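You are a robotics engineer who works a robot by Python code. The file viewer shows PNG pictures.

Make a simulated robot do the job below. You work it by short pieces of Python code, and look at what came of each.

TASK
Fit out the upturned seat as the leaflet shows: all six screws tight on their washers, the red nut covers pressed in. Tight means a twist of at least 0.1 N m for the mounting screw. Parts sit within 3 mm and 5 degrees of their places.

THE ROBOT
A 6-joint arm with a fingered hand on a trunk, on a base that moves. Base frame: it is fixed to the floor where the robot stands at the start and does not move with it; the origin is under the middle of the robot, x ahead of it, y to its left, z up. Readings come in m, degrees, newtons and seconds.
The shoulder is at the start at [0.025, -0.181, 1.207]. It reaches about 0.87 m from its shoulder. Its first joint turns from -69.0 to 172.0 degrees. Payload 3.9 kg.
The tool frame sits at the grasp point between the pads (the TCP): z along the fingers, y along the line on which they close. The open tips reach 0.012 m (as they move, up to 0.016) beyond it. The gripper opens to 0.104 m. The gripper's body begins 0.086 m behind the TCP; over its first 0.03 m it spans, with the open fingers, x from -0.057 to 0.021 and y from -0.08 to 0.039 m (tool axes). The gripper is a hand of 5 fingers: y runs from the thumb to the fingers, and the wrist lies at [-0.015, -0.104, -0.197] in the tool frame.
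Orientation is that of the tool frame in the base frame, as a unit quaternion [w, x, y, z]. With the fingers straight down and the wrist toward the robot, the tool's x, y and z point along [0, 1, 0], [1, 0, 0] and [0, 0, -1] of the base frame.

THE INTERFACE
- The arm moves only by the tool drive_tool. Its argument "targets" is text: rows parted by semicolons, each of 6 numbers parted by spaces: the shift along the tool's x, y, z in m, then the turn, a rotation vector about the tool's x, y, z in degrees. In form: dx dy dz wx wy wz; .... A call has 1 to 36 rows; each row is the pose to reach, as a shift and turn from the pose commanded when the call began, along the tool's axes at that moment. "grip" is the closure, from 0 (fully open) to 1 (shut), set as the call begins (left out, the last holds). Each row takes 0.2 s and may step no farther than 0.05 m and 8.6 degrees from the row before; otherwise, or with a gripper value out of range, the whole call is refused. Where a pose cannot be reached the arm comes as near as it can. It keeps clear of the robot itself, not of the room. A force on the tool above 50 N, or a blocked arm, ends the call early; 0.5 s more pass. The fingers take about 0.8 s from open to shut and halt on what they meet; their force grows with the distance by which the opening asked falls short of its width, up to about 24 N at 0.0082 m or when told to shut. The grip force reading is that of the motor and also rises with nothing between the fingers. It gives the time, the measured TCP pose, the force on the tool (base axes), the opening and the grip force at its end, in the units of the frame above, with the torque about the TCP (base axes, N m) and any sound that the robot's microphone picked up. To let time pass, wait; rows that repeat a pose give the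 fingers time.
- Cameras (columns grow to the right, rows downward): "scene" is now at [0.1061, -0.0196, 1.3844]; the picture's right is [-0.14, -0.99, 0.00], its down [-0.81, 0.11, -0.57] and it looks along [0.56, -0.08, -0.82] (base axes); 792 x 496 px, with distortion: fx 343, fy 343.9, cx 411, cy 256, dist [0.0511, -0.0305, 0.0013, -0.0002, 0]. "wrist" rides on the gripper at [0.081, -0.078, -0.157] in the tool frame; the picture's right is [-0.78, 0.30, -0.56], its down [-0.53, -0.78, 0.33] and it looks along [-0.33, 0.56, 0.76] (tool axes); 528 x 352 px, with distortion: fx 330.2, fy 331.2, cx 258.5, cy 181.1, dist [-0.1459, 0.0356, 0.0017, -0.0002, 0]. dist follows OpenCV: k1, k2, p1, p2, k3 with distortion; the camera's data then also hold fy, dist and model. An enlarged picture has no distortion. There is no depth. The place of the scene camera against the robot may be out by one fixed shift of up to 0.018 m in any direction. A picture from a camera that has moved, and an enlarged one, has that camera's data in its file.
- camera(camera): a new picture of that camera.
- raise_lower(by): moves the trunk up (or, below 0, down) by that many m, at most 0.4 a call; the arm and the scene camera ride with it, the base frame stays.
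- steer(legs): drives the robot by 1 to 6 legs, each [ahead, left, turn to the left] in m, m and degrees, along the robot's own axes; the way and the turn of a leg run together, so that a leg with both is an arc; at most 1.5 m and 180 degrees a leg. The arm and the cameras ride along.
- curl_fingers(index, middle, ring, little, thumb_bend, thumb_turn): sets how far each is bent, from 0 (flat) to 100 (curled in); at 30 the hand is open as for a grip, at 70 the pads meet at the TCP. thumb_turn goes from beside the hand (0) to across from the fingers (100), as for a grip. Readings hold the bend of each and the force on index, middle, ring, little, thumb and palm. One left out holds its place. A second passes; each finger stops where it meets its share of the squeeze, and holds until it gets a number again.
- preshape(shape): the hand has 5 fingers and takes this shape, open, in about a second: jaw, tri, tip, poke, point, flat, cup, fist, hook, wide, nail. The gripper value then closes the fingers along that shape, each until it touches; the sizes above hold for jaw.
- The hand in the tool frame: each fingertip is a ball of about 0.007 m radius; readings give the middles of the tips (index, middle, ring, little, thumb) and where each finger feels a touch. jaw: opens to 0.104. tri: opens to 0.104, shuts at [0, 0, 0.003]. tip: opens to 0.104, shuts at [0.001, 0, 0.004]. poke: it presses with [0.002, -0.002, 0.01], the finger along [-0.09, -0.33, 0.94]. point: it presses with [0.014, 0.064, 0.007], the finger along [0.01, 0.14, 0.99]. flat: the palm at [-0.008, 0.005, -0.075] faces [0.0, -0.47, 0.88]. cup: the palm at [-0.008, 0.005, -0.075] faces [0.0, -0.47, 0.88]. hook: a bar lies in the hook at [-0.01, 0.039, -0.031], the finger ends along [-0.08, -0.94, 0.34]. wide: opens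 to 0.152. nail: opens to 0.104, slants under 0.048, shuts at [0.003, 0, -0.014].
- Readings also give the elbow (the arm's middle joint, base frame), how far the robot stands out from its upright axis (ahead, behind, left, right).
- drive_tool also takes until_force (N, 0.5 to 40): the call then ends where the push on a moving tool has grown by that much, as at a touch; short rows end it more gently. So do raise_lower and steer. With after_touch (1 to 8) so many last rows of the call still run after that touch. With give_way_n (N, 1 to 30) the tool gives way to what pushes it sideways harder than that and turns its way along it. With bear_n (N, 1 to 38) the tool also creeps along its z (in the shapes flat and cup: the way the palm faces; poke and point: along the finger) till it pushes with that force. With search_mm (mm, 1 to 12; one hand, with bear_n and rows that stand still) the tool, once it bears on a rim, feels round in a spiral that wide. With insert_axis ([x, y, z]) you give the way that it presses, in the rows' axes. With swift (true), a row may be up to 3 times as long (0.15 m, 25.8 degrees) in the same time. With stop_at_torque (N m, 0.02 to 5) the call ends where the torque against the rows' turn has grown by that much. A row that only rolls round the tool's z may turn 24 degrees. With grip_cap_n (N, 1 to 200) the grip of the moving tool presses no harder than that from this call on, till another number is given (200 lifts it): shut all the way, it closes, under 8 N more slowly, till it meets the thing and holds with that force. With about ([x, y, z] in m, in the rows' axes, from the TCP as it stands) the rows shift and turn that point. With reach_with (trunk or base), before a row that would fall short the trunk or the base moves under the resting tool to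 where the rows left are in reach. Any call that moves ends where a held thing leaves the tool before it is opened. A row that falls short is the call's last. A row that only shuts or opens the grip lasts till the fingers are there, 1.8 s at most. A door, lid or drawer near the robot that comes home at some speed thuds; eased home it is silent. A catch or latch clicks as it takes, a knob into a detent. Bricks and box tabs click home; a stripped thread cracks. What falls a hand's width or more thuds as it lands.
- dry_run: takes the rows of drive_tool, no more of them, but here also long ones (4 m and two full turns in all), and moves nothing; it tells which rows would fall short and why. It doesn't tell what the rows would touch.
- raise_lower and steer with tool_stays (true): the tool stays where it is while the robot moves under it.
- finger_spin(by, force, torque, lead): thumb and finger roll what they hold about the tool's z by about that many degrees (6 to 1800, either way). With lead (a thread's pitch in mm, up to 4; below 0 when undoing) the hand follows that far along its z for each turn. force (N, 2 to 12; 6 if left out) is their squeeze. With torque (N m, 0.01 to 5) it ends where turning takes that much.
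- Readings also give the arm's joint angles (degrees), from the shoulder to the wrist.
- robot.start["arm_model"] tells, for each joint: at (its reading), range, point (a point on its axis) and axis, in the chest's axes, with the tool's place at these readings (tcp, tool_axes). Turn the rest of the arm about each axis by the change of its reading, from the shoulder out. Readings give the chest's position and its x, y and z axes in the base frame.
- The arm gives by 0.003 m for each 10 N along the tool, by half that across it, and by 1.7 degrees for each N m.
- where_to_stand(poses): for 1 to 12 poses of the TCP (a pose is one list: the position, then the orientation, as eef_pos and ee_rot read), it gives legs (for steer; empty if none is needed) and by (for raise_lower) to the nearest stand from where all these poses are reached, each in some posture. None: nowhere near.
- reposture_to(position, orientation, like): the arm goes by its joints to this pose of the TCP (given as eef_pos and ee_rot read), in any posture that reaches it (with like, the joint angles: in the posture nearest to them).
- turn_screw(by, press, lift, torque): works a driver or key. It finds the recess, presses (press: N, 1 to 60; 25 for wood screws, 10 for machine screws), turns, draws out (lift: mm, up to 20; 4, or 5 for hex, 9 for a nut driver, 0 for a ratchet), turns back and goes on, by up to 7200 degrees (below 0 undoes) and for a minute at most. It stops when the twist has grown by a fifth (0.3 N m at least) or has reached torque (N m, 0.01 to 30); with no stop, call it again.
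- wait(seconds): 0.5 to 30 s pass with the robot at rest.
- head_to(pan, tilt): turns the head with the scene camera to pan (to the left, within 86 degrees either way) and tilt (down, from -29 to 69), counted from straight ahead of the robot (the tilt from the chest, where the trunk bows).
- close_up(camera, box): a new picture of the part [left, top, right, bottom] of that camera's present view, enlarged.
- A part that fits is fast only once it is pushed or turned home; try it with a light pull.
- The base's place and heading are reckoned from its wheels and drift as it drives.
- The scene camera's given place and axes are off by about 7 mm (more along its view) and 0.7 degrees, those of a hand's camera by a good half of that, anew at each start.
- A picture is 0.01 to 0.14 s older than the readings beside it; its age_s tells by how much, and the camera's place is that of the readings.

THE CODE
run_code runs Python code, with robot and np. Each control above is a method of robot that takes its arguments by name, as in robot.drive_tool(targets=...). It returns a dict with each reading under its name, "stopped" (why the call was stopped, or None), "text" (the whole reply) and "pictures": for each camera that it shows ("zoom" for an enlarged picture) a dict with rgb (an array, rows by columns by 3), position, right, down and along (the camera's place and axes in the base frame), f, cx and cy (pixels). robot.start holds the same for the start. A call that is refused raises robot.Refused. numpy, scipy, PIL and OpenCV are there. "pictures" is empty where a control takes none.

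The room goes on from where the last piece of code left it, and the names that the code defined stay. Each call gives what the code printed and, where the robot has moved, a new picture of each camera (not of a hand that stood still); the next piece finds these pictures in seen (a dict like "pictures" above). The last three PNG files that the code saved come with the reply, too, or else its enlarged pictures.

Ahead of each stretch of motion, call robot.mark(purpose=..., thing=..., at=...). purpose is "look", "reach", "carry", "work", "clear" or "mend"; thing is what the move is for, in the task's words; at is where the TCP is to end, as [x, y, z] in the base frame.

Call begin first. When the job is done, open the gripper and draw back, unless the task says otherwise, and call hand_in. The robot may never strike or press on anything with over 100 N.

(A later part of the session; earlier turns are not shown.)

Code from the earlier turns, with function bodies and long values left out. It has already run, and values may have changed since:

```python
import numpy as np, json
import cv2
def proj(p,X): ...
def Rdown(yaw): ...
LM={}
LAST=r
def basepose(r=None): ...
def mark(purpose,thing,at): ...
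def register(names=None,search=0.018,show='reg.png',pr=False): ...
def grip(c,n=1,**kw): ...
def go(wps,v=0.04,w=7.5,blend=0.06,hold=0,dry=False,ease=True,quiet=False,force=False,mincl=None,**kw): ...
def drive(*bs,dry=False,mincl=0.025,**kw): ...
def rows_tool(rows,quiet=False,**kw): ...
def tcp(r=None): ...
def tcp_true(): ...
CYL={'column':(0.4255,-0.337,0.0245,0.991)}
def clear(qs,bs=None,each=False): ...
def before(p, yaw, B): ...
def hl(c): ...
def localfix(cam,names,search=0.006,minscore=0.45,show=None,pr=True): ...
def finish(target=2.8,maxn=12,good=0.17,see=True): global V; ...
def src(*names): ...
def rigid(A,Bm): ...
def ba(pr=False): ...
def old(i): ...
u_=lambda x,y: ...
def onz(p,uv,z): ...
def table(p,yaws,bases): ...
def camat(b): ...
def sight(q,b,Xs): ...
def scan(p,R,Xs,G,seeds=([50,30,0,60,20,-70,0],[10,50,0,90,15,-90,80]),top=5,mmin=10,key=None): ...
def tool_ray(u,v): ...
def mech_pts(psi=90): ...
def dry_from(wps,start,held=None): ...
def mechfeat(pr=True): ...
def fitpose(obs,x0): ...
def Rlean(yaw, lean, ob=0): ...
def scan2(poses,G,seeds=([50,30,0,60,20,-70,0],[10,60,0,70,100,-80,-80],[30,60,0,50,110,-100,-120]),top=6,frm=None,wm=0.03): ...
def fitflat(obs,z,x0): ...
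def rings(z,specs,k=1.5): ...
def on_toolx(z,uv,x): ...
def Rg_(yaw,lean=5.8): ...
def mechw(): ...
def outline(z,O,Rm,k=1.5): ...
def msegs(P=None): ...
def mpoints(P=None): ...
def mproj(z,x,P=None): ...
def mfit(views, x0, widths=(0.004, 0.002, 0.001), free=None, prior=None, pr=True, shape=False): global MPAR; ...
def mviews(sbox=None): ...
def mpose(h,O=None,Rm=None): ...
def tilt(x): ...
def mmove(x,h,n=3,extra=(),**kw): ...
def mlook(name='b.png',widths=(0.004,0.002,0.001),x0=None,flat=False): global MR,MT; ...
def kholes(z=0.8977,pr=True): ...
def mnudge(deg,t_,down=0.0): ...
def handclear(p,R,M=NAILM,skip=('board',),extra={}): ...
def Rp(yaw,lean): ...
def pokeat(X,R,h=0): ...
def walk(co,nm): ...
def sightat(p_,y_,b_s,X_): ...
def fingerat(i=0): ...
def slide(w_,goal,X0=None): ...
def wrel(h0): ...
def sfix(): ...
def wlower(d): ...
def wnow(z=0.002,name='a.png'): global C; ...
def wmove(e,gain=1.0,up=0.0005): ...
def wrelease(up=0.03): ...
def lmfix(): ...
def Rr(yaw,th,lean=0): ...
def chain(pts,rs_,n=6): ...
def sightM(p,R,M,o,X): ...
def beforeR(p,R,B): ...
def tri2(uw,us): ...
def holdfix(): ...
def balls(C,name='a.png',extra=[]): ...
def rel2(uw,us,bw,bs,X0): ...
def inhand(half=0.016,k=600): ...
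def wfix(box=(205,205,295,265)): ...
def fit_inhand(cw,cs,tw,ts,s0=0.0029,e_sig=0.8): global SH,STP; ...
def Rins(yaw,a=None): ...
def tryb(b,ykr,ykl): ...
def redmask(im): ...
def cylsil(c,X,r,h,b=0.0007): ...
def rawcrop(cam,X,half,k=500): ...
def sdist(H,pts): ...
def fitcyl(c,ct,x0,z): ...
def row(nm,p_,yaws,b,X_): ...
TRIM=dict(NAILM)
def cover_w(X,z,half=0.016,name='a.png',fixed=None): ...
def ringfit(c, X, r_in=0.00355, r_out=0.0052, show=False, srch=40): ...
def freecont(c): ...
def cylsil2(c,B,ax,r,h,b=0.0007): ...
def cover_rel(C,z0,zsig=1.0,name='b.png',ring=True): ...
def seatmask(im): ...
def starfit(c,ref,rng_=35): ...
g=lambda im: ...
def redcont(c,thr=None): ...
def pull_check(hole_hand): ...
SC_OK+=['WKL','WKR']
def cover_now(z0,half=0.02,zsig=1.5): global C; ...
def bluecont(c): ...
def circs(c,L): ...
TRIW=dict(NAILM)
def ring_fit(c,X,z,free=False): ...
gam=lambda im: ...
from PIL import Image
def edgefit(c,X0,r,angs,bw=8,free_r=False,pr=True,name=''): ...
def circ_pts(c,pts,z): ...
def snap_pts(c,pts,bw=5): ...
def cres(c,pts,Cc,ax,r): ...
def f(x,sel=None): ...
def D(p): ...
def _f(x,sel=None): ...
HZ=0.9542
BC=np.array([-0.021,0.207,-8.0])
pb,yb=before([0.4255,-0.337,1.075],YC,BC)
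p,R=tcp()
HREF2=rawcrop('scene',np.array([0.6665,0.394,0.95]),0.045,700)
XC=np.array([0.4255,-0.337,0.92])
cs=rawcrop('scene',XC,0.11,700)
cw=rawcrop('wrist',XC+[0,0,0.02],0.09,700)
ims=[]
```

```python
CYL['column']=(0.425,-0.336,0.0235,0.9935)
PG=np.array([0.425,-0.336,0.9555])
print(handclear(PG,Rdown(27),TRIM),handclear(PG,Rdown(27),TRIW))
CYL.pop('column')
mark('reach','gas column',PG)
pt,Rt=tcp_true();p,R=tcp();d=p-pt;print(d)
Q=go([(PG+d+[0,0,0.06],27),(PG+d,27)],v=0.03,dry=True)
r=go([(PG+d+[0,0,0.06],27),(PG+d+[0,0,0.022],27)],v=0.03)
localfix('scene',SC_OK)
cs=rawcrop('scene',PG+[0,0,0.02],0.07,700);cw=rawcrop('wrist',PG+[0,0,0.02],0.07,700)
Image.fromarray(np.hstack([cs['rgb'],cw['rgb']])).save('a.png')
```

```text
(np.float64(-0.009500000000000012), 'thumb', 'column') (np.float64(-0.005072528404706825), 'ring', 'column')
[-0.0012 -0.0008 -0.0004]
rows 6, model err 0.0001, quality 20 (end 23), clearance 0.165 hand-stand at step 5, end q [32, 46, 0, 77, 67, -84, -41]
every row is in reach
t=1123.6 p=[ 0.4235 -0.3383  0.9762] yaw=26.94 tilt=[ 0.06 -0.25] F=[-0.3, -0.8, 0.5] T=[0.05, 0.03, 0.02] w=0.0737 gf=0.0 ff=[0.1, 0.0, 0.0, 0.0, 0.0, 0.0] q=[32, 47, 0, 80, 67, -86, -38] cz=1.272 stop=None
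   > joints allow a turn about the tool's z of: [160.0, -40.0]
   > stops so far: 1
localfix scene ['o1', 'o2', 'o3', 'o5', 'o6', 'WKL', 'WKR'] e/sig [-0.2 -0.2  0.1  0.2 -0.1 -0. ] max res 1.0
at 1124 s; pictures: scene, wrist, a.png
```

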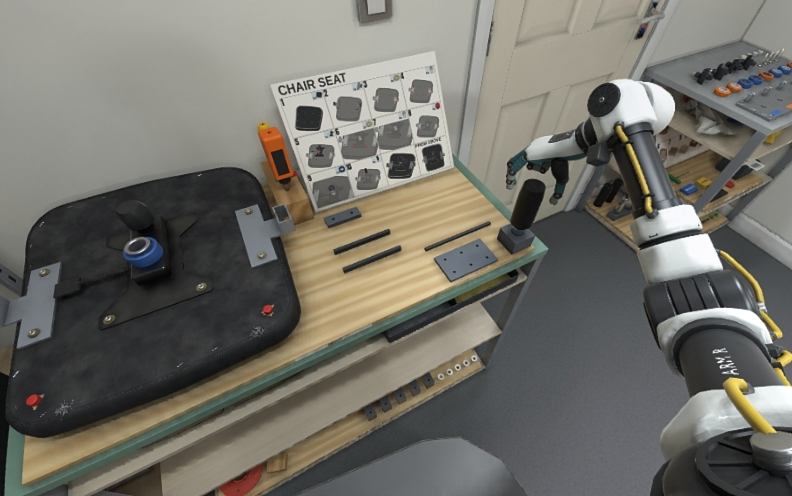

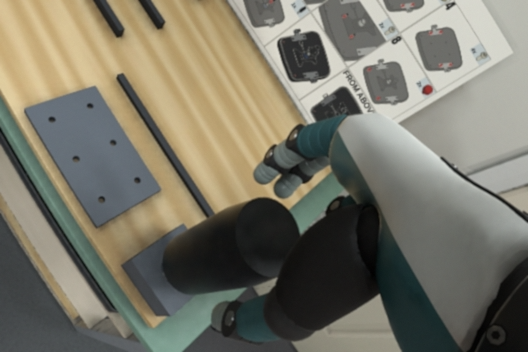

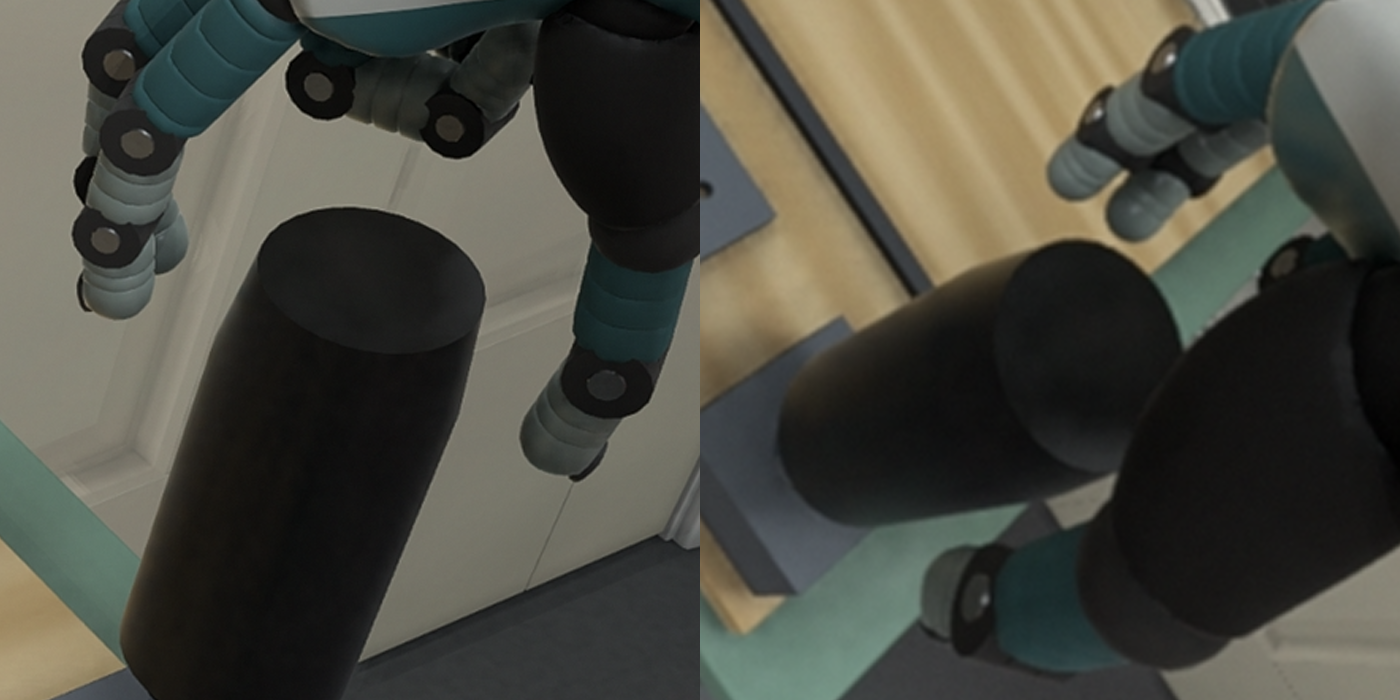

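```python
localfix('wrist',['o1','o2','o3','o4','o5','o6'])
cw=rawcrop('wrist',PG+[0,0,0.02],0.07,700)
a_=edgefit(cs,[0.425,-0.336,0.9935],0.022,np.arange(0,360,8),bw=10,free_r=True,name='s')
b_=edgefit(cw,[0.425,-0.336,0.9935],0.022,np.r_[np.arange(10,80,5),np.arange(100,230,6)],bw=10,name='w')
pt,Rt=tcp_true();print(pt,Rt.T@(b_[0]-pt))
for k in TRIM: print(k,TRIM[k],TRIW.get(k))
ims=[]
for c,pts in ((cs,a_[2]),(cw,b_[2])):
    im=c['rgb'].copy()
    for u in pts: cv2.circle(im,(int(round(u[0])),int(round(u[1]))),1,(255,0,0),-1)
    for u in proj(c,np.array(LAST['fingertips'])@Rt.T+pt): cv2.circle(im,(int(round(u[0])),int(round(u[1]))),3,(255,255,0),-1)
    ims.append(im)
Image.fromarray(np.hstack(ims)).save('a.png')
```

```text
float64(8.3)), (array([ -9.,  37., -12.]), np.float64(8.0)), (array([ -9.,  37., -12.]), np.float64(8.0)), (array([-8.94, 34.  , -8.7 ]), np.float64(7.800000000000001)), (array([-8.88, 31.  , -5.4 ]), np.float64(7.6)), (array([-8.82, 28.  , -2.1 ]), np.float64(7.4)), (array([-8.76, 25.  ,  1.2 ]), np.float64(7.2)), (array([-8.7, 22. ,  4.5]), np.float64(7.0))] [(array([ -9.,  31., -78.]), np.float64(11.0)), (array([ -9. ,  36.4, -70.4]), np.float64(10.700000000000001)), (array([ -9. ,  41.8, -62.8]), np.float64(10.4)), (array([ -9. ,  47.2, -55.2]), np.float64(10.1)), (array([ -9. ,  52.6, -47.6]), np.float64(9.8)), (array([ -9.,  58., -40.]), np.float64(9.5)), (array([ -9.,  58., -40.]), np.float64(9.5)), (array([ -9. ,  57.2, -34.8]), np.float64(9.200000000000001)), (array([ -9. ,  56.4, -29.6]), np.float64(8.9)), (array([ -9. ,  55.6, -24.4]), np.float64(8.6)), (array([ -9. ,  54.8, -19.2]), np.float64(8.3)), (array([ -9.,  54., -14.]), np.float64(8.0)), (array([ -9.,  54., -14.]), np.float64(8.0)), (array([ -8.94,  51.4 , -10.4 ]), np.float64(7.800000000000001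)), (array([-8.88, 48.8 , -6.8 ]), np.float64(7.6)), (array([-8.82, 46.2 , -3.2 ]), np.float64(7.4)), (array([-8.76, 43.6 ,  0.4 ]), np.float64(7.2)), (array([-8.7, 41. ,  4. ]), np.float64(7.0))]
ring [(array([-25.,  26., -82.]), np.float64(10.5)), (array([-25. ,  25. , -73.6]), np.float64(10.200000000000001)), (array([-25. ,  24. , -65.2]), np.float64(9.9)), (array([-25. ,  23. , -56.8]), np.float64(9.6)), (array([-25. ,  22. , -48.4]), np.float64(9.3)), (array([-25.,  21., -40.]), np.float64(9.0)), (array([-25.,  21., -40.]), np.float64(9.0)), (array([-25. ,  15.8, -40.2]), np.float64(8.8)), (array([-25. ,  10.6, -40.4]), np.float64(8.6)), (array([-25. ,   5.4, -40.6]), np.float64(8.4)), (array([-25. ,   0.2, -40.8]), np.float64(8.2)), (array([-25.,  -5., -41.]), np.float64(8.0))] [(array([-25.,  26., -82.]), np.float64(10.5)), (array([-25. ,  25. , -73.6]), np.float64(10.200000000000001)), (array([-25. ,  24. , -65.2]), np.float64(9.9)), (array([-25. ,  23. , -56.8]), np.float64(9.6)), (array([-25. ,  22. , -48.4]), np.float64(9.3)), (array([-25.,  21., -40.]), np.float64(9.0)), (array([-25.,  21., -40.]), np.float64(9.0)), (array([-25. ,  15.8, -40.2]), np.float64(8.8)), (array([-25. ,  10.6, -40.4]), np.float64(8.6)), (array([-25. ,   5.4, -40.6]), np.float64(8.4)), (array([-25. ,   0.2, -40.8]), np.float64(8.2)), (array([-25.,  -5., -41.]), np.float64(8.0))]
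little [(array([-42.,  18., -88.]), np.float64(10.0)), (array([-41.6,  16.8, -81.4]), np.float64(9.7)), (array([-41.2,  15.6, -74.8]), np.float64(9.4)), (array([-40.8,  14.4, -68.2]), np.float64(9.1)), (array([-40.4,  13.2, -61.6]), np.float64(8.8)), (array([-40.,  12., -55.]), np.float64(8.5)), (array([-40.,  12., -55.]), np.float64(8.5)), (array([-39.6,   8.4, -55. ]), np.float64(8.3)), (array([-39.2,   4.8, -55. ]), np.float64(8.1)), (array([-38.8,   1.2, -55. ]), np.float64(7.9)), (array([-38.4,  -2.4, -55. ]), np.float64(7.699999999999999)), (array([-38.,  -6., -55.]), np.float64(7.5))] [(array([-42.,  18., -88.]), np.float64(10.0)), (array([-41.6,  16.8, -81.4]), np.float64(9.7)), (array([-41.2,  15.6, -74.8]), np.float64(9.4)), (array([-40.8,  14.4, -68.2]), np.float64(9.1)), (array([-40.4,  13.2, -61.6]), np.float64(8.8)), (array([-40.,  12., -55.]), np.float64(8.5)), (array([-40.,  12., -55.]), np.float64(8.5)), (array([-39.6,   8.4, -55. ]), np.float64(8.3)), (array([-39.2,   4.8, -55. ]), np.float64(8.1)), (array([-38.8,   1.2, -55. ]), np.float64(7.9)), (array([-38.4,  -2.4, -55. ]), np.float64(7.699999999999999)), (array([-38.,  -6., -55.]), np.float64(7.5))]
thumb [(array([  2., -30., -88.]), np.float64(15.0)), (array([  2. , -33.2, -81.2]), np.float64(14.6)), (array([  2. , -36.4, -74.4]), np.float64(14.2)), (array([  2. , -39.6, -67.6]), np.float64(13.799999999999999)), (array([  2. , -42.8, -60.8]), np.float64(13.399999999999999)), (array([  2., -46., -54.]), np.float64(13.0)), (array([  2., -46., -54.]), np.float64(13.0)), (array([  1.8, -44.4, -46.4]), np.float64(12.4)), (array([  1.6, -42.8, -38.8]), np.float64(11.8)), (array([  1.4, -41.2, -31.2]), np.float64(11.2)), (array([  1.2, -39.6, -23.6]), np.float64(10.6)), (array([  1., -38., -16.]), np.float64(10.0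)), (array([  1., -38., -16.]), np.float64(10.0)), (array([  0.8, -34.8, -12.2]), np.float64(9.6)), (array([  0.6, -31.6,  -8.4]), np.float64(9.2)), (array([  0.4, -28.4,  -4.6]), np.float64(8.8)), (array([  0.2, -25.2,  -0.8]), np.float64(8.4)), (array([  0., -22.,   3.]), np.float64(8.0))] [(array([  2., -30., -88.]), np.float64(15.0)), (array([  2. , -35.2, -82. ]), np.float64(14.6)), (array([  2. , -40.4, -76. ]), np.float64(14.2)), (array([  2. , -45.6, -70. ]), np.float64(13.799999999999999)), (array([  2. , -50.8, -64. ]), np.float64(13.399999999999999)), (array([  2., -56., -58.]), np.float64(13.0)), (array([  2., -56., -58.]), np.float64(13.0)), (array([  1.8, -55.6, -50. ]), np.float64(12.4)), (array([  1.6, -55.2, -42. ]), np.float64(11.8)), (array([  1.4, -54.8, -34. ]), np.float64(11.2)), (array([  1.2, -54.4, -26. ]), np.float64(10.6)), (array([  1., -54., -18.]), np.float64(10.0)), (array([  1., -54., -18.]), np.float64(10.0)), (array([  0.8, -51.6, -13.8]), np.float64(9.6)), (array([  0.6, -49.2,  -9.6]), np.float64(9.2)), (array([  0.4, -46.8,  -5.4]), np.float64(8.8)), (array([  0.2, -44.4,  -1.2]), np.float64(8.4)), (array([  0., -42.,   3.]), np.float64(8.0))]
palm [(array([  4.,  26., -80.]), 18.0), (array([-20.,  20., -85.]), 20.0), (array([-40.,  12., -90.]), 18.0), (array([   2.,  -12., -105.]), 21.0), (array([ -36.,  -15., -112.]), 21.0), (array([ -15.,  -40., -125.]), 36.0), (array([  3.,  20., -92.]), np.float64(18.0)), (array([  3. ,  12. , -98.6]), np.float64(18.4)), (array([   3. ,    4. , -105.2]), np.float64(18.799999999999997)), (array([   3. ,   -4. , -111.8]), np.float64(19.2)), (array([   3. ,  -12. , -118.4]), np.float64(19.599999999999998)), (array([   3.,  -20., -125.]), np.float64(20.0)), (array([   3.,  -20., -125.]), np.float64(20.0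)), (array([   2.4,  -28. , -130. ]), np.float64(21.6)), (array([   1.8,  -36. , -135. ]), np.float64(23.200000000000003)), (array([   1.2,  -44. , -140. ]), np.float64(24.800000000000004)), (array([   0.6,  -52. , -145. ]), np.float64(26.400000000000002)), (array([   0.,  -60., -150.]), np.float64(28.0)), (array([-40.,  10., -98.]), np.float64(17.0)), (array([ -39.2,    3. , -104. ]), np.float64(17.6)), (array([ -38.4,   -4. , -110. ]), np.float64(18.2)), (array([ -37.6,  -11. , -116. ]), np.float64(18.8)), (array([ -36.8,  -18. , -122. ]), np.float64(19.4)), (array([ -36.,  -25., -128.]), np.float64(20.0))] [(array([  4.,  26., -80.]), 18.0), (array([-20.,  20., -85.]), 20.0), (array([-40.,  12., -90.]), 18.0), (array([   2.,  -12., -105.]), 21.0), (array([ -36.,  -15., -112.]), 21.0), (array([ -15.,  -40., -125.]), 36.0), (array([  3.,  20., -92.]), np.float64(18.0)), (array([  3. ,  12. , -98.6]), np.float64(18.4)), (array([   3. ,    4. , -105.2]), np.float64(18.799999999999997)), (array([   3. ,   -4. , -111.8]), np.float64(19.2)), (array([   3. ,  -12. , -118.4]), np.float64(19.599999999999998)), (array([   3.,  -20., -125.]), np.float64(20.0)), (array([   3.,  -20., -125.]), np.float64(20.0)), (array([   2.4,  -28. , -130. ]), np.float64(21.6)), (array([   1.8,  -36. , -135. ]), np.float64(23.200000000000003)), (array([   1.2,  -44. , -140. ]), np.float64(24.800000000000004)), (array([   0.6,  -52. , -145. ]), np.float64(26.400000000000002)), (array([   0.,  -60., -150.]), np.float64(28.0)), (array([-40.,  10., -98.]), np.float64(17.0)), (array([ -39.2,    3. , -104. ]), np.float64(17.6)), (array([ -38.4,   -4. , -110. ]), np.float64(18.2)), (array([ -37.6,  -11. , -116. ]), np.float64(18.8)), (array([ -36.8,  -18. , -122. ]), np.float64(19.4)), (array([ -36.,  -25.,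 -128.]), np.float64(20.0))]
cam [(array([  85.6,  -86. , -168. ]), 24)] [(array([  85.6,  -86. , -168. ]), 24)]
at 1124 s; pictures: a.png
```

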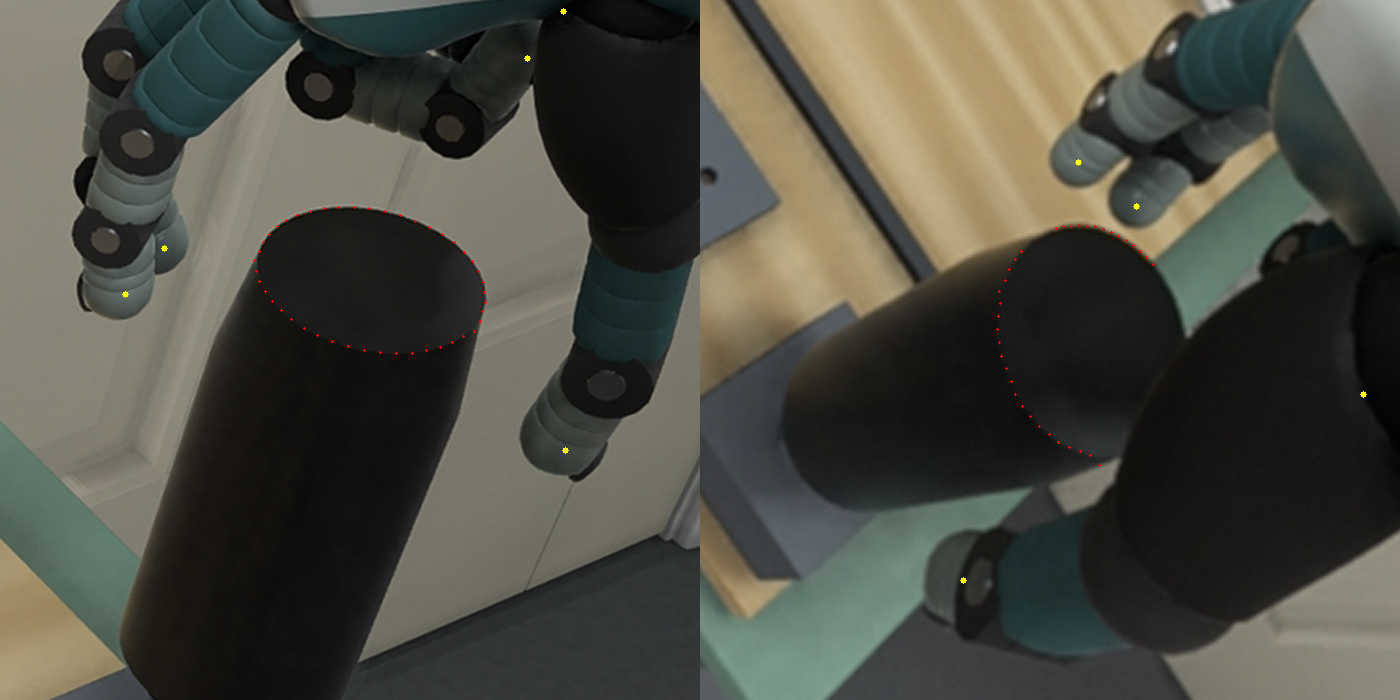

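```python
print(a_[0],a_[1],b_[0]);print(pt,Rt.T@(b_[0]-pt),Rt.T@(a_[0]-pt));print(Rt)
```

```text
[ 0.4257 -0.3353  0.9935] 0.021889622868258757 [ 0.4234 -0.3368  0.9935]
[ 0.4256 -0.3363  0.9768] [ 0.0006 -0.002  -0.0167] [ 0.0009  0.0008 -0.0167]
[[-0.4524  0.8918  0.01  ]
 [ 0.8918  0.4524  0.0039]
 [-0.001   0.0107 -0.9999]]
at 1124 s; pictures: none, as the robot has not moved
```

```python
p,R=tcp()
mark('reach','gas column',p-[0,0,0.016])
rows=[R.T@np.array([-0.0007,0,-z]) for z in (0.005,0.011,0.016)]
r=rows_tool(rows,until_force=4,grip=0.36)
r=grip(1.0,grip_cap_n=200)
print(r['text'])
cs=rawcrop('scene',PG+[0,0,-0.03],0.11,700);cw=rawcrop('wrist',PG+[0,0,0.0],0.07,700)
Image.fromarray(np.hstack([cs['rgb'],cw['rgb']])).save('a.png')
```

```text
t=1125.0 p=[ 0.4226 -0.3382  0.9603] yaw=26.98 tilt=[ 0.08 -0.25] F=[0.2, -1.0, 0.6] T=[-0.01, -0.04, 0.02] w=0.0668 gf=0.1 ff=[0.0, 0.0, 0.0, 0.0, 0.1, 0.0] q=[31, 46, 0, 80, 67, -84, -40] cz=1.272 stop=None
   > joints allow a turn about the tool's z of: [180.0, -40.0]
   > stops so far: 1
t=1126.7 p=[ 0.4226 -0.3382  0.9602] yaw=27.01 tilt=[ 0.07 -0.26] F=[0.4, 0.3, -0.5] T=[0.0, -0.05, -0.01] w=0.0389 gf=23.7 ff=[11.3, 11.1, 0.0, 0.1, 22.5, 0.1] q=[31, 46, 0, 80, 67, -84, -40] cz=1.272 stop=None
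   > mean force: [0.17, 0.17, -0.08]
   > touch: [[0.0074, 0.023, 0.0038], [-0.0074, 0.0234, 0.0042], -, -, [-0.0003, -0.0249, 0.003]]
   > joints allow a turn about the tool's z of: [180.0, -40.0]
   > stops so far: 1
   tips [[0.0083, 0.0271, 0.0039], [-0.0092, 0.0289, 0.005], [-0.0248, -0.0068, -0.0599], [-0.035, -0.0072, -0.0667], [0.0002, -0.0301, 0.0032]]
clock: 1126.7
eef_pos: [0.4327, -0.3345, 0.9617]
ee_rot: [0.003, 0.521, 0.853, 0.0]
force: [0.4, 0.3, -0.5]
mean force: [0.17, 0.17, -0.08]
wrist_torque: [0.0, -0.05, -0.01]
grip_width: 0.0389
grip_force: 23.7
shape: tri
bend: [54.0, 54.0, 98.0, 99.0, 55.0, 100.0]
finger forces: [11.3, 11.1, 0.0, 0.1, 22.5, 0.1]
fingertips: [[0.0083, 0.0271, 0.0039], [-0.0092, 0.0289, 0.005], [-0.0248, -0.0068, -0.0599], [-0.035, -0.0072, -0.0667], [0.0002, -0.0301, 0.0032]]
touch: [[0.0074, 0.023, 0.0038], [-0.0074, 0.0234, 0.0042], -, -, [-0.0003, -0.0249, 0.003]]
joint angles: [31.1, 46.5, 0.0, 79.5, 66.9, -83.9, -39.6]
elbow: [0.0776, -0.2332, 1.0893]
joints allow a turn about the tool's z of: [180.0, -40.0]
trunk travel left (down, up): [-0.376, 0.082]
robot x, y, heading: [-0.0161, 0.2008, -7.6]
stands out: [0.58, 0.307, 0.284, 0.593]
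chest position: [-0.0418, 0.2013, 1.2719]
chest axes: [[0.9908, -0.1341, -0.02], [0.1342, 0.9909, 0.0039], [0.0193, -0.0065, 0.9998]]
head pan, tilt: [-19.9, 50.0]
stops so far: 1
at 1127 s; pictures: scene, wrist, a.png
```

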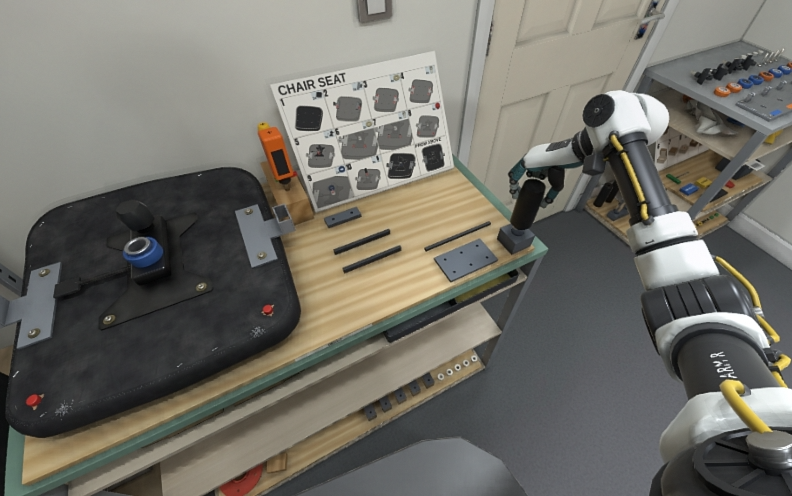

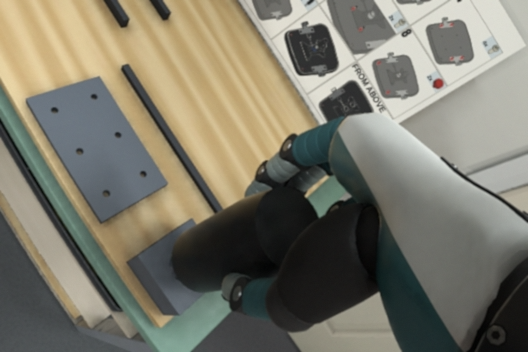

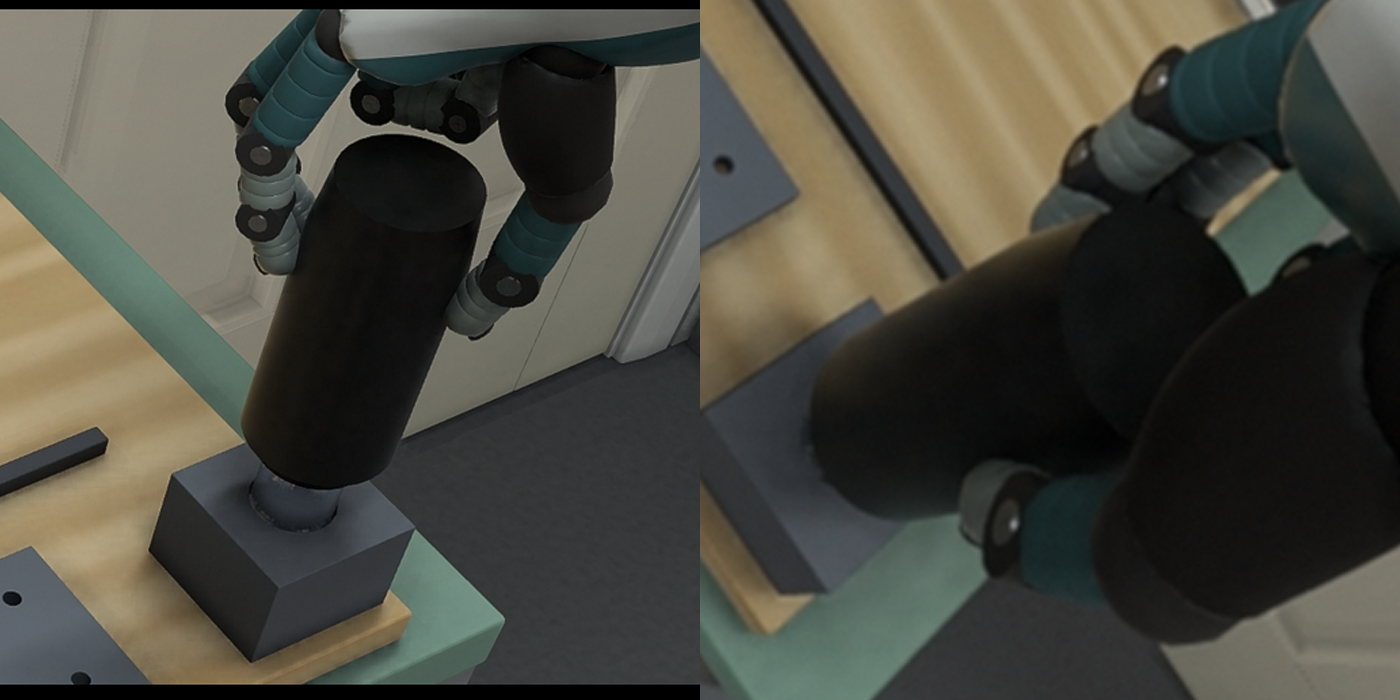

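```python
p,R=tcp();PGRASP=(p.copy(),R.copy())
mark('carry','gas column',[0.6665,0.394,1.065])
rows=[R.T@np.array([0,0,z]) for z in (0.003,0.008,0.015,0.023,0.032,0.042,0.052,0.060,0.064)]
r=rows_tool(rows)
print(r['fingertips'])
localfix('scene',SC_OK)
cs=rawcrop('scene',PG+[0,0,0.0],0.12,700);cw=rawcrop('wrist',PG+[0,0,0.03],0.07,700)
Image.fromarray(np.hstack([cs['rgb'],cw['rgb']])).save('a.png')
```

```text
t=1129.7 p=[ 0.4217 -0.3358  1.0247] yaw=26.92 tilt=[ 0.04 -0.1 ] F=[-0.2, -0.1, -4.9] T=[0.01, 0.04, 0.02] w=0.0370 gf=23.8 ff=[11.3, 11.2, 0.0, 0.0, 23.2, 0.1] q=[36, 49, 0, 84, 69, -90, -34] cz=1.271 stop=None
   > touch: [[0.0074, 0.023, 0.0043], [-0.0083, 0.0233, 0.0041], -, -, [0.0, -0.0249, 0.003]]
   > joints allow a turn about the tool's z of: [140.0, -40.0]
   > stops so far: 1
[[0.0083, 0.0271, 0.0039], [-0.0101, 0.0276, 0.0041], [-0.0253, -0.0045, -0.0671], [-0.0365, -0.0051, -0.071], [0.0002, -0.0301, 0.0032]]
localfix scene ['o1', 'o2', 'o3', 'o5', 'o6', 'WKL', 'WKR'] e/sig [-0.2 -0.3  0.1  0.2  0.  -0. ] max res 1.6
at 1130 s; pictures: scene, wrist, a.png
```

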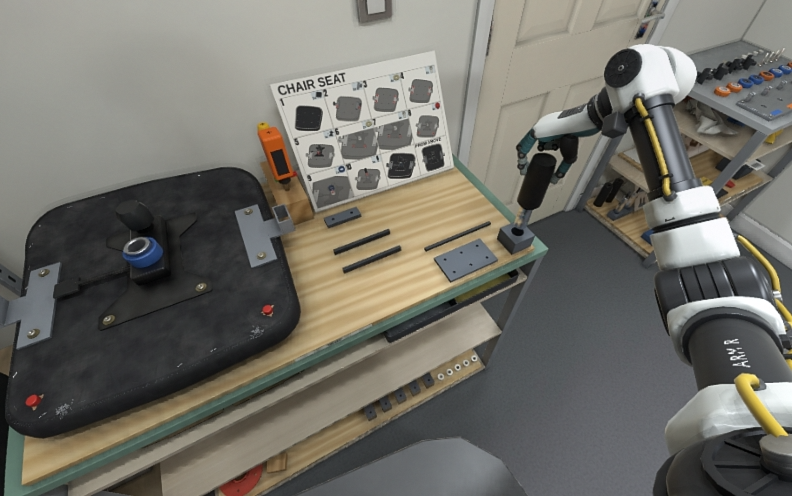

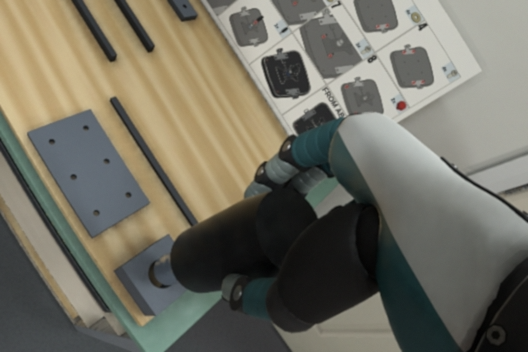

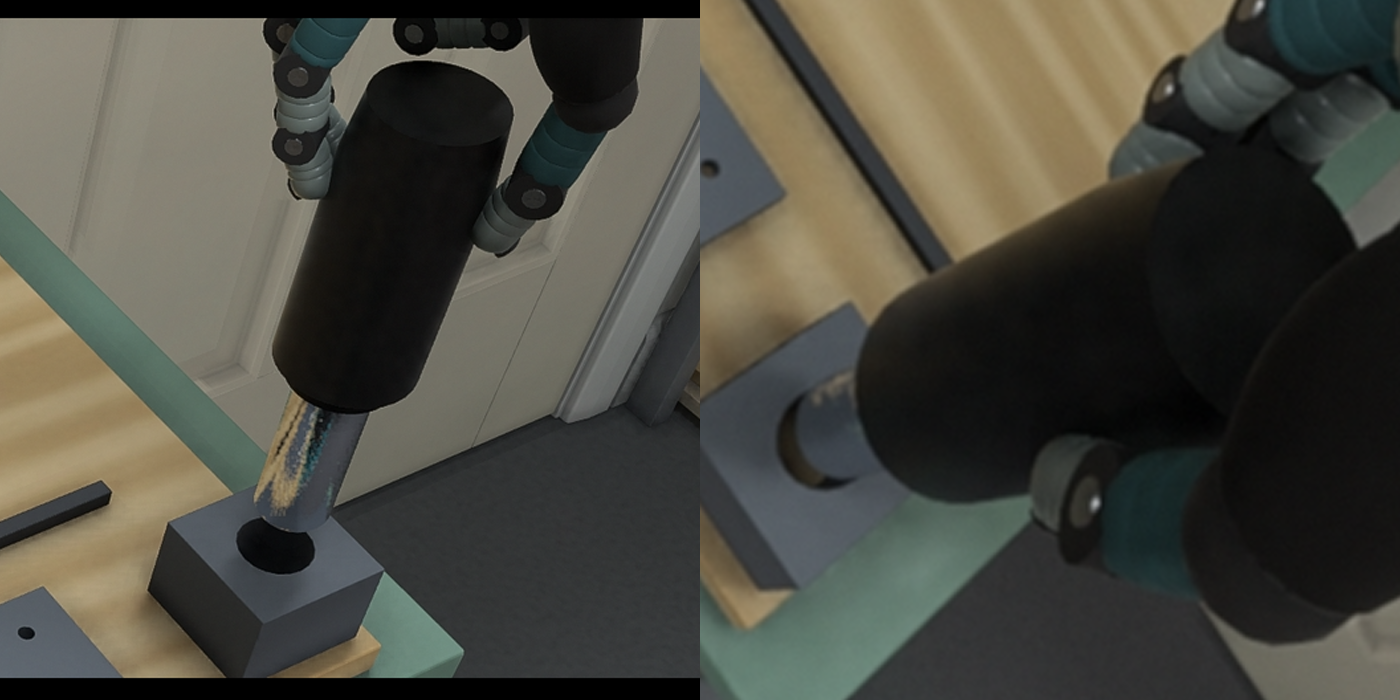

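```python
pt,Rt=tcp_true();print(pt)
for z in (0.878,0.882,0.886):
    circ_pts(cs,np.array([(254,503),(262,519),(278,529),(298,531),(316,527),(329,516)]),z)
ims=[]
for c in (cs,cw):
    im=c['rgb'].copy()
    a=np.linspace(0,2*np.pi,40);ci=np.c_[np.cos(a),np.sin(a),0*a]
    for z,r_ in ((-0.033,0.022),(0.075,0.025),(0.1445,0.0135)):
        for u in proj(c,pt+[0,0,-z]+r_*ci): cv2.circle(im,(int(round(u[0])),int(round(u[1]))),1,(255,0,0),-1)
    ims.append(im)
Image.fromarray(np.hstack(ims)).save('a.png')
HELD=[((0,0,0.13),0.016),((0,0,0.1),0.016),((0,0,0.06),0.026),((0,0,0.02),0.026)]
BH=np.array([-0.024,0.203,33.4]);YH=70
pb,yb=before([0.6665,0.3942,1.135],YH,BH);print(pb,yb)
p,R=tcp()
Q=go([(p+[0.02,0.03,0.07],None),(pb,yb)],dry=True);print(clear(Q,each=True),Q[:,1].max())
for z in (1.135,1.10,1.06): row('hub',np.array([0.6665,0.3942,z]),[50,60,70,80],BH,[0.6665,0.394,0.955])
```

```text
[ 0.4217 -0.3358  1.0247]
[ 0.4261 -0.3361  0.0139] [-0.38  0.32  0.5  -0.42 -0.44  0.41]
[ 0.4236 -0.3328  0.0138] [-0.38  0.32  0.5  -0.42 -0.44  0.41]
[ 0.4211 -0.3294  0.0137] [-0.37  0.32  0.5  -0.41 -0.43  0.41]
[ 0.6215 -0.1108  1.135 ] 28.923117275008487
rows 11, model err 0.0000, quality 10 (end 18), clearance 0.041 held-stand at step 0, end q [73, 6, 0, 54, 26, -96, -32]
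every row is in reach
{'upper': 0.288, 'elbow': 0.286, 'fore': 0.308, 'wrist': 0.3, 'hand': 0.247, 'cam': 0.334, 'held': 0.041} 48.53871919910584
hub 50: m15 s2 c34 q2=3 | 60: m17 s15 c34 q2=5 | 70: m18 s24 c34 q2=6 | 80: m18 s24 c34 q2=7
hub 50: m15 s-1 c-1 q2=3 | 60: m17 s-1 c-1 q2=5 | 70: m18 s-1 c-1 q2=6 | 80: m20 s-2 c-1 q2=8
hub 50: m15 s-9 c-39 q2=3 | 60: m17 s-9 c-39 q2=5 | 70: m18 s-9 c-39 q2=6 | 80: m20 s-10 c-39 q2=8
at 1130 s; pictures: scene, wrist, a.png
```

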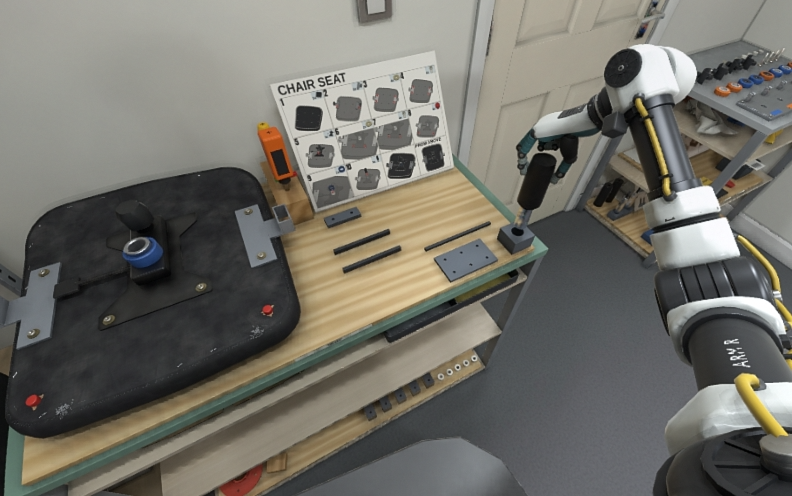

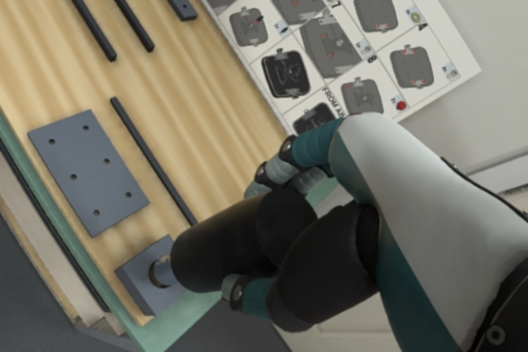

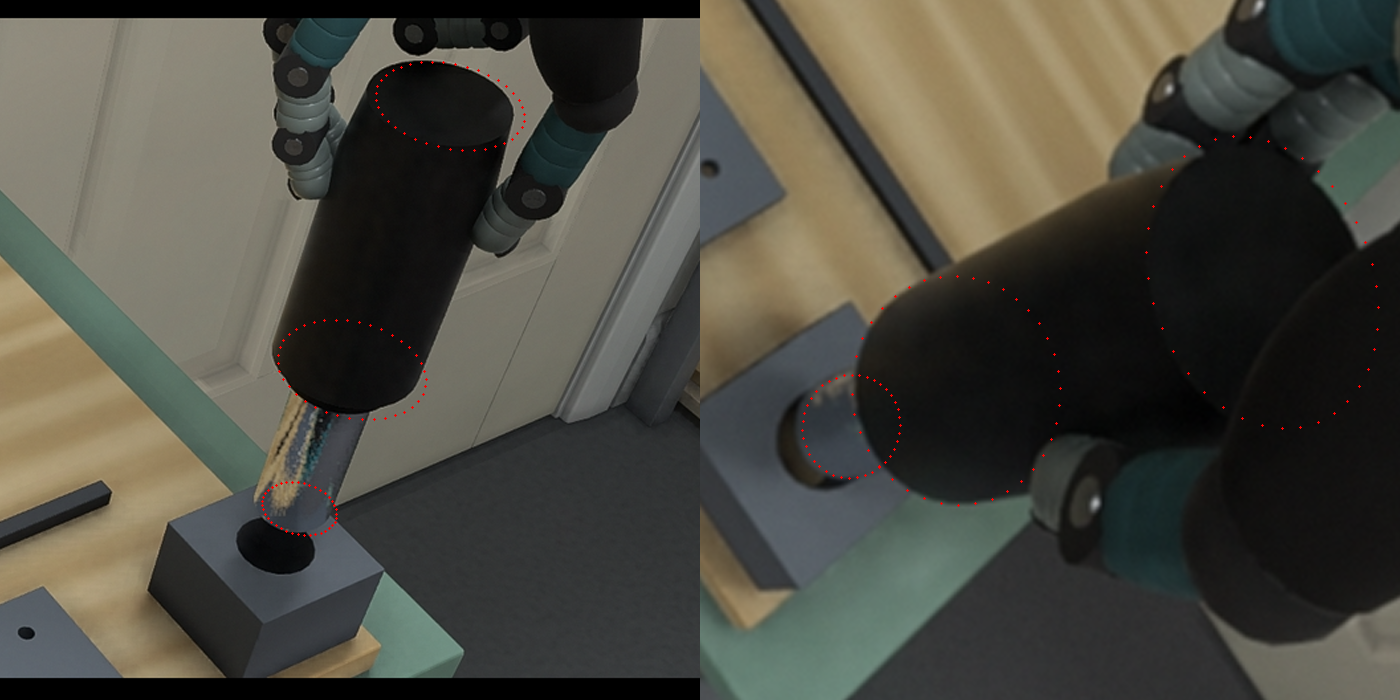

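```python
mark('carry','gas column',[0.6665,0.3942,1.065])
p,R=tcp()
r=go([(p+[0.02,0.03,0.07],None),(pb,yb)],v=0.035,mincl=0.02)
if not r['stopped'] and abs(r['force'][2]+4.9)<2:
    drive(BH,dry=True)
    r=drive(BH)
    register(show=None);ba(pr=False);print(basepose(),tcp()[0])
    localfix('scene',SC_OK)
    XH=np.array([0.6665,0.3942,0.975])
    cs=rawcrop('scene',XH+[0,0,0.06],0.13,700);cw=rawcrop('wrist',XH,0.06,700)
    Image.fromarray(np.hstack([cs['rgb'],cw['rgb']])).save('a.png')
```

```text
t=1132.7 p=[ 0.6226 -0.1139  1.1382] yaw=29.00 tilt=[ 0.01 -0.01] F=[-0.6, 0.4, -5.2] T=[0.0, -0.05, -0.01] w=0.0370 gf=23.8 ff=[11.4, 11.4, 0.0, 0.0, 23.2, 0.0] q=[73, 6, 0, 55, 26, -97, -32] cz=1.272 stop=None
   > touch: [[0.0077, 0.0232, 0.0034], [-0.0079, 0.0225, 0.0041], -, -, [-0.0003, -0.0247, 0.0025]]
   > joints allow a turn about the tool's z of: [110.0, -20.0]
   > stops so far: 1
(array([-0.024,  0.203, 33.4  ]),) sweep clearance 0.040 held-hub at step 18, base max x -0.024, tcp x max 0.695 end [0.669 0.393 1.138] yaw 70
sweep clearance 0.040 held-hub at step 18, base max x -0.024, tcp x max 0.695 end [0.669 0.393 1.138] yaw 70 | base [-0.0256  0.205  34.7231]
t=1135.4 p=[0.6653 0.4124 1.1377] yaw=71.59 tilt=[ 0.03 -0.09] F=[1.0, -0.7, -6.3] T=[0.0, -0.01, 0.02] w=0.0364 gf=23.2 ff=[12.4, 12.9, 0.0, 0.1, 23.2, 0.0] q=[73, 6, 0, 55, 26, -97, -32] cz=1.273 stop=None
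   > touch: [[0.0071, 0.0234, 0.0044], [-0.0077, 0.0243, 0.004], -, -, [-0.0001, -0.0251, 0.0033]]
   > stops so far: 1
registered on 2/2: shift at base [1.2 5.3] mm, turn -1.05 deg, rms 0.03 mm; out: []
[-0.0243  0.21   33.7097] [0.6701 0.4051 1.1377]
localfix scene ['WKL', 'WKR'] e/sig [ 0.1 -0.  -0.  -0.  -0.   0.1] max res 0.1
at 1135 s; pictures: scene, wrist, a.png
```

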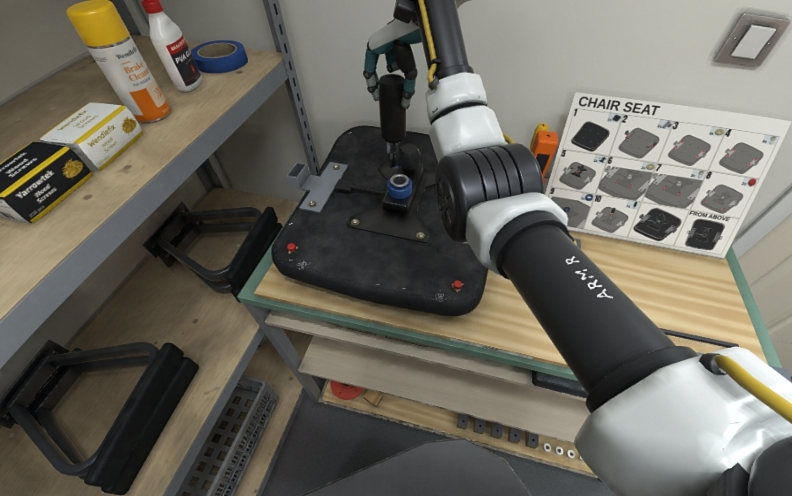

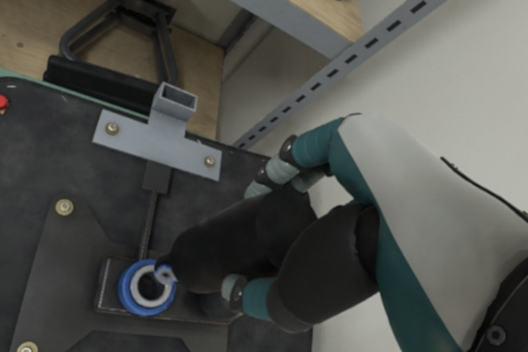

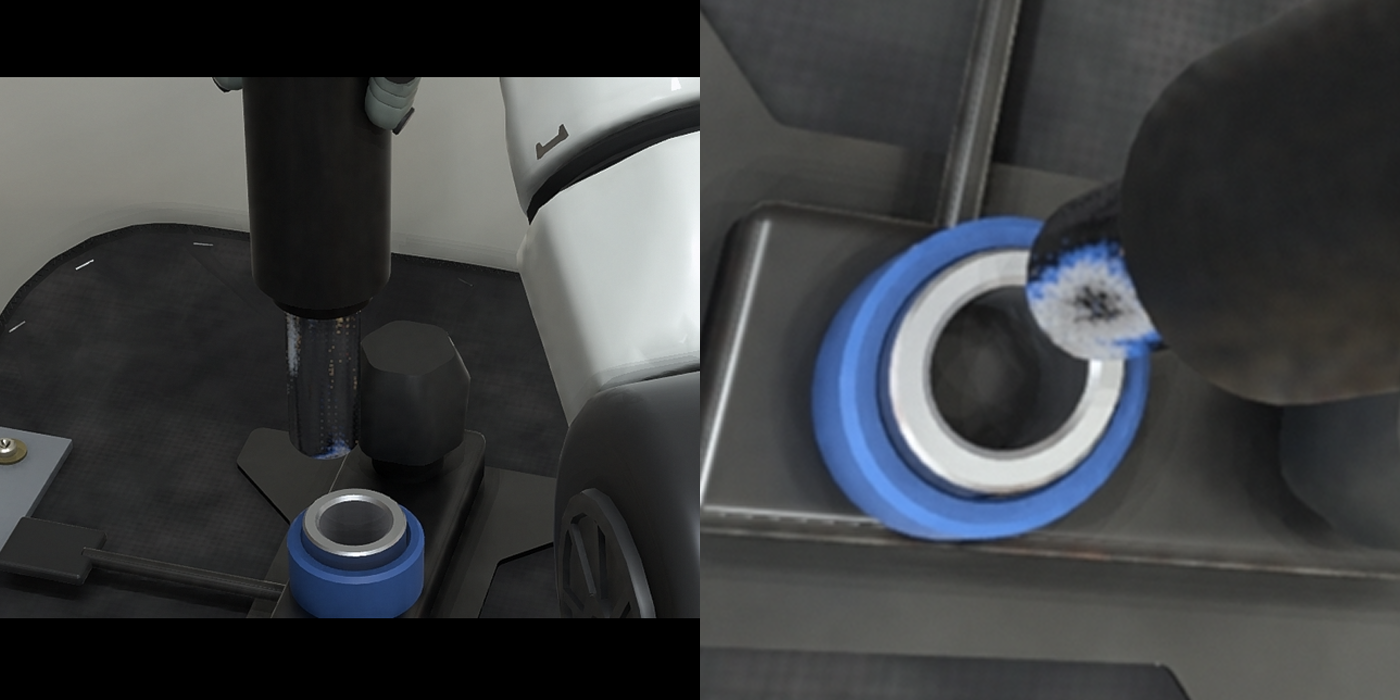

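```python
localfix('wrist',['WKL','WKR','WLN','WLF'])
cs=rawcrop('scene',[0.668,0.399,0.985],0.055,700);cw=rawcrop('wrist',XH,0.05,700)
hs,_,ph=edgefit(cs,[0.6667,0.3941,HZ],0.021,np.r_[np.arange(-60,61,5),np.arange(120,241,5)],bw=8,name='hub s')
hw,_,pw=edgefit(cw,[0.6667,0.3941,HZ],0.021,np.r_[np.arange(-90,-20,5),np.arange(100,130,5)],bw=10,name='hub w')
pt,Rt=tcp_true();print(pt,Rt[:,2])
ims=[]
for c,h in ((cs,hs),(cw,hw)):
    im=(255*(c['rgb']/255.)**0.6).astype(np.uint8)
    a=np.linspace(0,2*np.pi,40);ci=np.c_[np.cos(a),np.sin(a),0*a]
    for z,r_ in ((0.075,0.025),(0.1445,0.014)):
        for u in proj(c,pt+[0,0,-z]+r_*ci): cv2.circle(im,(int(round(u[0])),int(round(u[1]))),1,(255,0,0),-1)
    for u in proj(c,h+0.021*ci): cv2.circle(im,(int(round(u[0])),int(round(u[1]))),1,(255,0,0),-1)
    ims.append(im)
Image.fromarray(np.hstack(ims)).save('a.png')
```

```text
localfix wrist ['WKL', 'WLN', 'WLF'] e/sig [ 0.9  0.4 -0.3 -0.8 -0.6  1.7] max res 1.4
hub s [0.6672 0.3942 0.9542] 0.021 rms 0.22
hub w [0.6656 0.3936 0.9542] 0.021 rms 0.32
[0.6696 0.4052 1.1386] [-0.0008  0.0013 -1.    ]
at 1135 s; pictures: a.png
```

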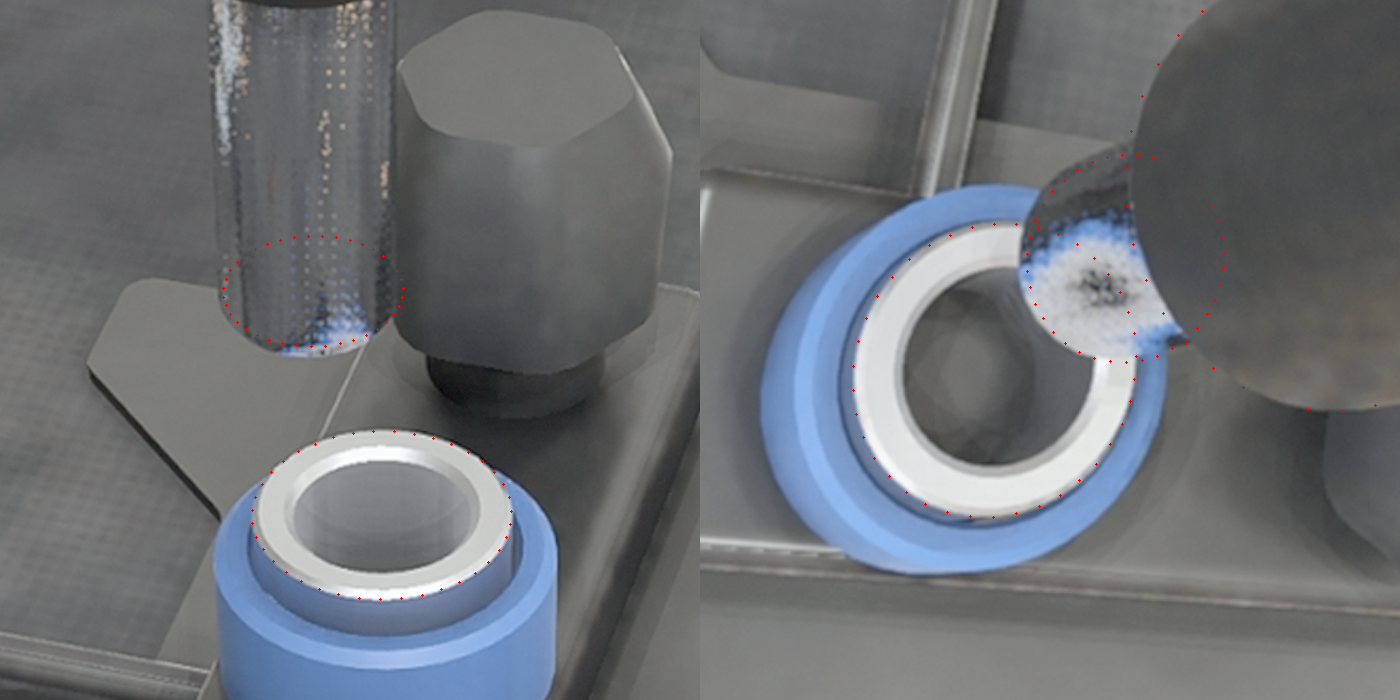

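```python
p,R=tcp()
mark('carry','gas column',p+[-0.0033,-0.0115,-0.075])
d=np.array([-0.0033,-0.0115,-0.032])
rows=[R.T@(d*np.array([a,a,b])) for a,b in ((0.3,0.15),(0.7,0.45),(0.95,0.8),(1,1))]
r=rows_tool(rows)
def colview():
    global cs,cw,hs,hw,pt,Rt
    cs=rawcrop('scene',[0.667,0.394,0.965],0.04,700);cw=rawcrop('wrist',[0.667,0.394,0.96],0.04,700)
    hs,_,ph=edgefit(cs,[0.6669,0.3941,HZ],0.021,np.r_[np.arange(100,260,5)],bw=12,name='hub s')
    hw,_,pw=edgefit(cw,[0.666,0.3938,HZ],0.021,np.r_[np.arange(-100,-70,5),np.arange(90,270,6)],bw=12,name='hub w')
    pt,Rt=tcp_true();print(pt,Rt[:,2])
    ims=[]
    for c,h in ((cs,hs),(cw,hw)):
        im=(255*(c['rgb']/255.)**0.6).astype(np.uint8)
        a=np.linspace(0,2*np.pi,40);ci=np.c_[np.cos(a),np.sin(a),0*a]
        for z in (pt[2]-0.1455,pt[2]-0.125):
            for u in proj(c,np.r_[h[:2],z]+0.014*ci): cv2.circle(im,(int(round(u[0])),int(round(u[1]))),1,(255,0,0),-1)
        for u in proj(c,h+0.021*ci): cv2.circle(im,(int(round(u[0])),int(round(u[1]))),1,(0,160,0),-1)
        ims.append(im)
    Image.fromarray(np.hstack(ims)).save('a.png')
colview()
```

```text
t=1136.6 p=[0.6661 0.3929 1.106 ] yaw=70.47 tilt=[0.11 0.11] F=[0.0, 0.1, -6.0] T=[0.02, 0.0, 0.0] w=0.0364 gf=23.7 ff=[12.4, 12.9, 0.0, 0.0, 23.1, 0.1] q=[67, 7, 0, 61, 27, -97, -32] cz=1.273 stop=None
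   > touch: [[0.0073, 0.0226, 0.0047], [-0.0065, 0.0243, 0.005], -, -, [0.0003, -0.0249, 0.0034]]
   > joints allow a turn about the tool's z of: [120.0, -20.0]
   > stops so far: 1
hub s [0.6669 0.3942 0.9542] 0.021 rms 0.08
hub w [0.6661 0.3931 0.9542] 0.021 rms 0.16
[0.6661 0.3929 1.106 ] [ 0.002   0.0018 -1.    ]
at 1137 s; pictures: scene, wrist, a.png
```

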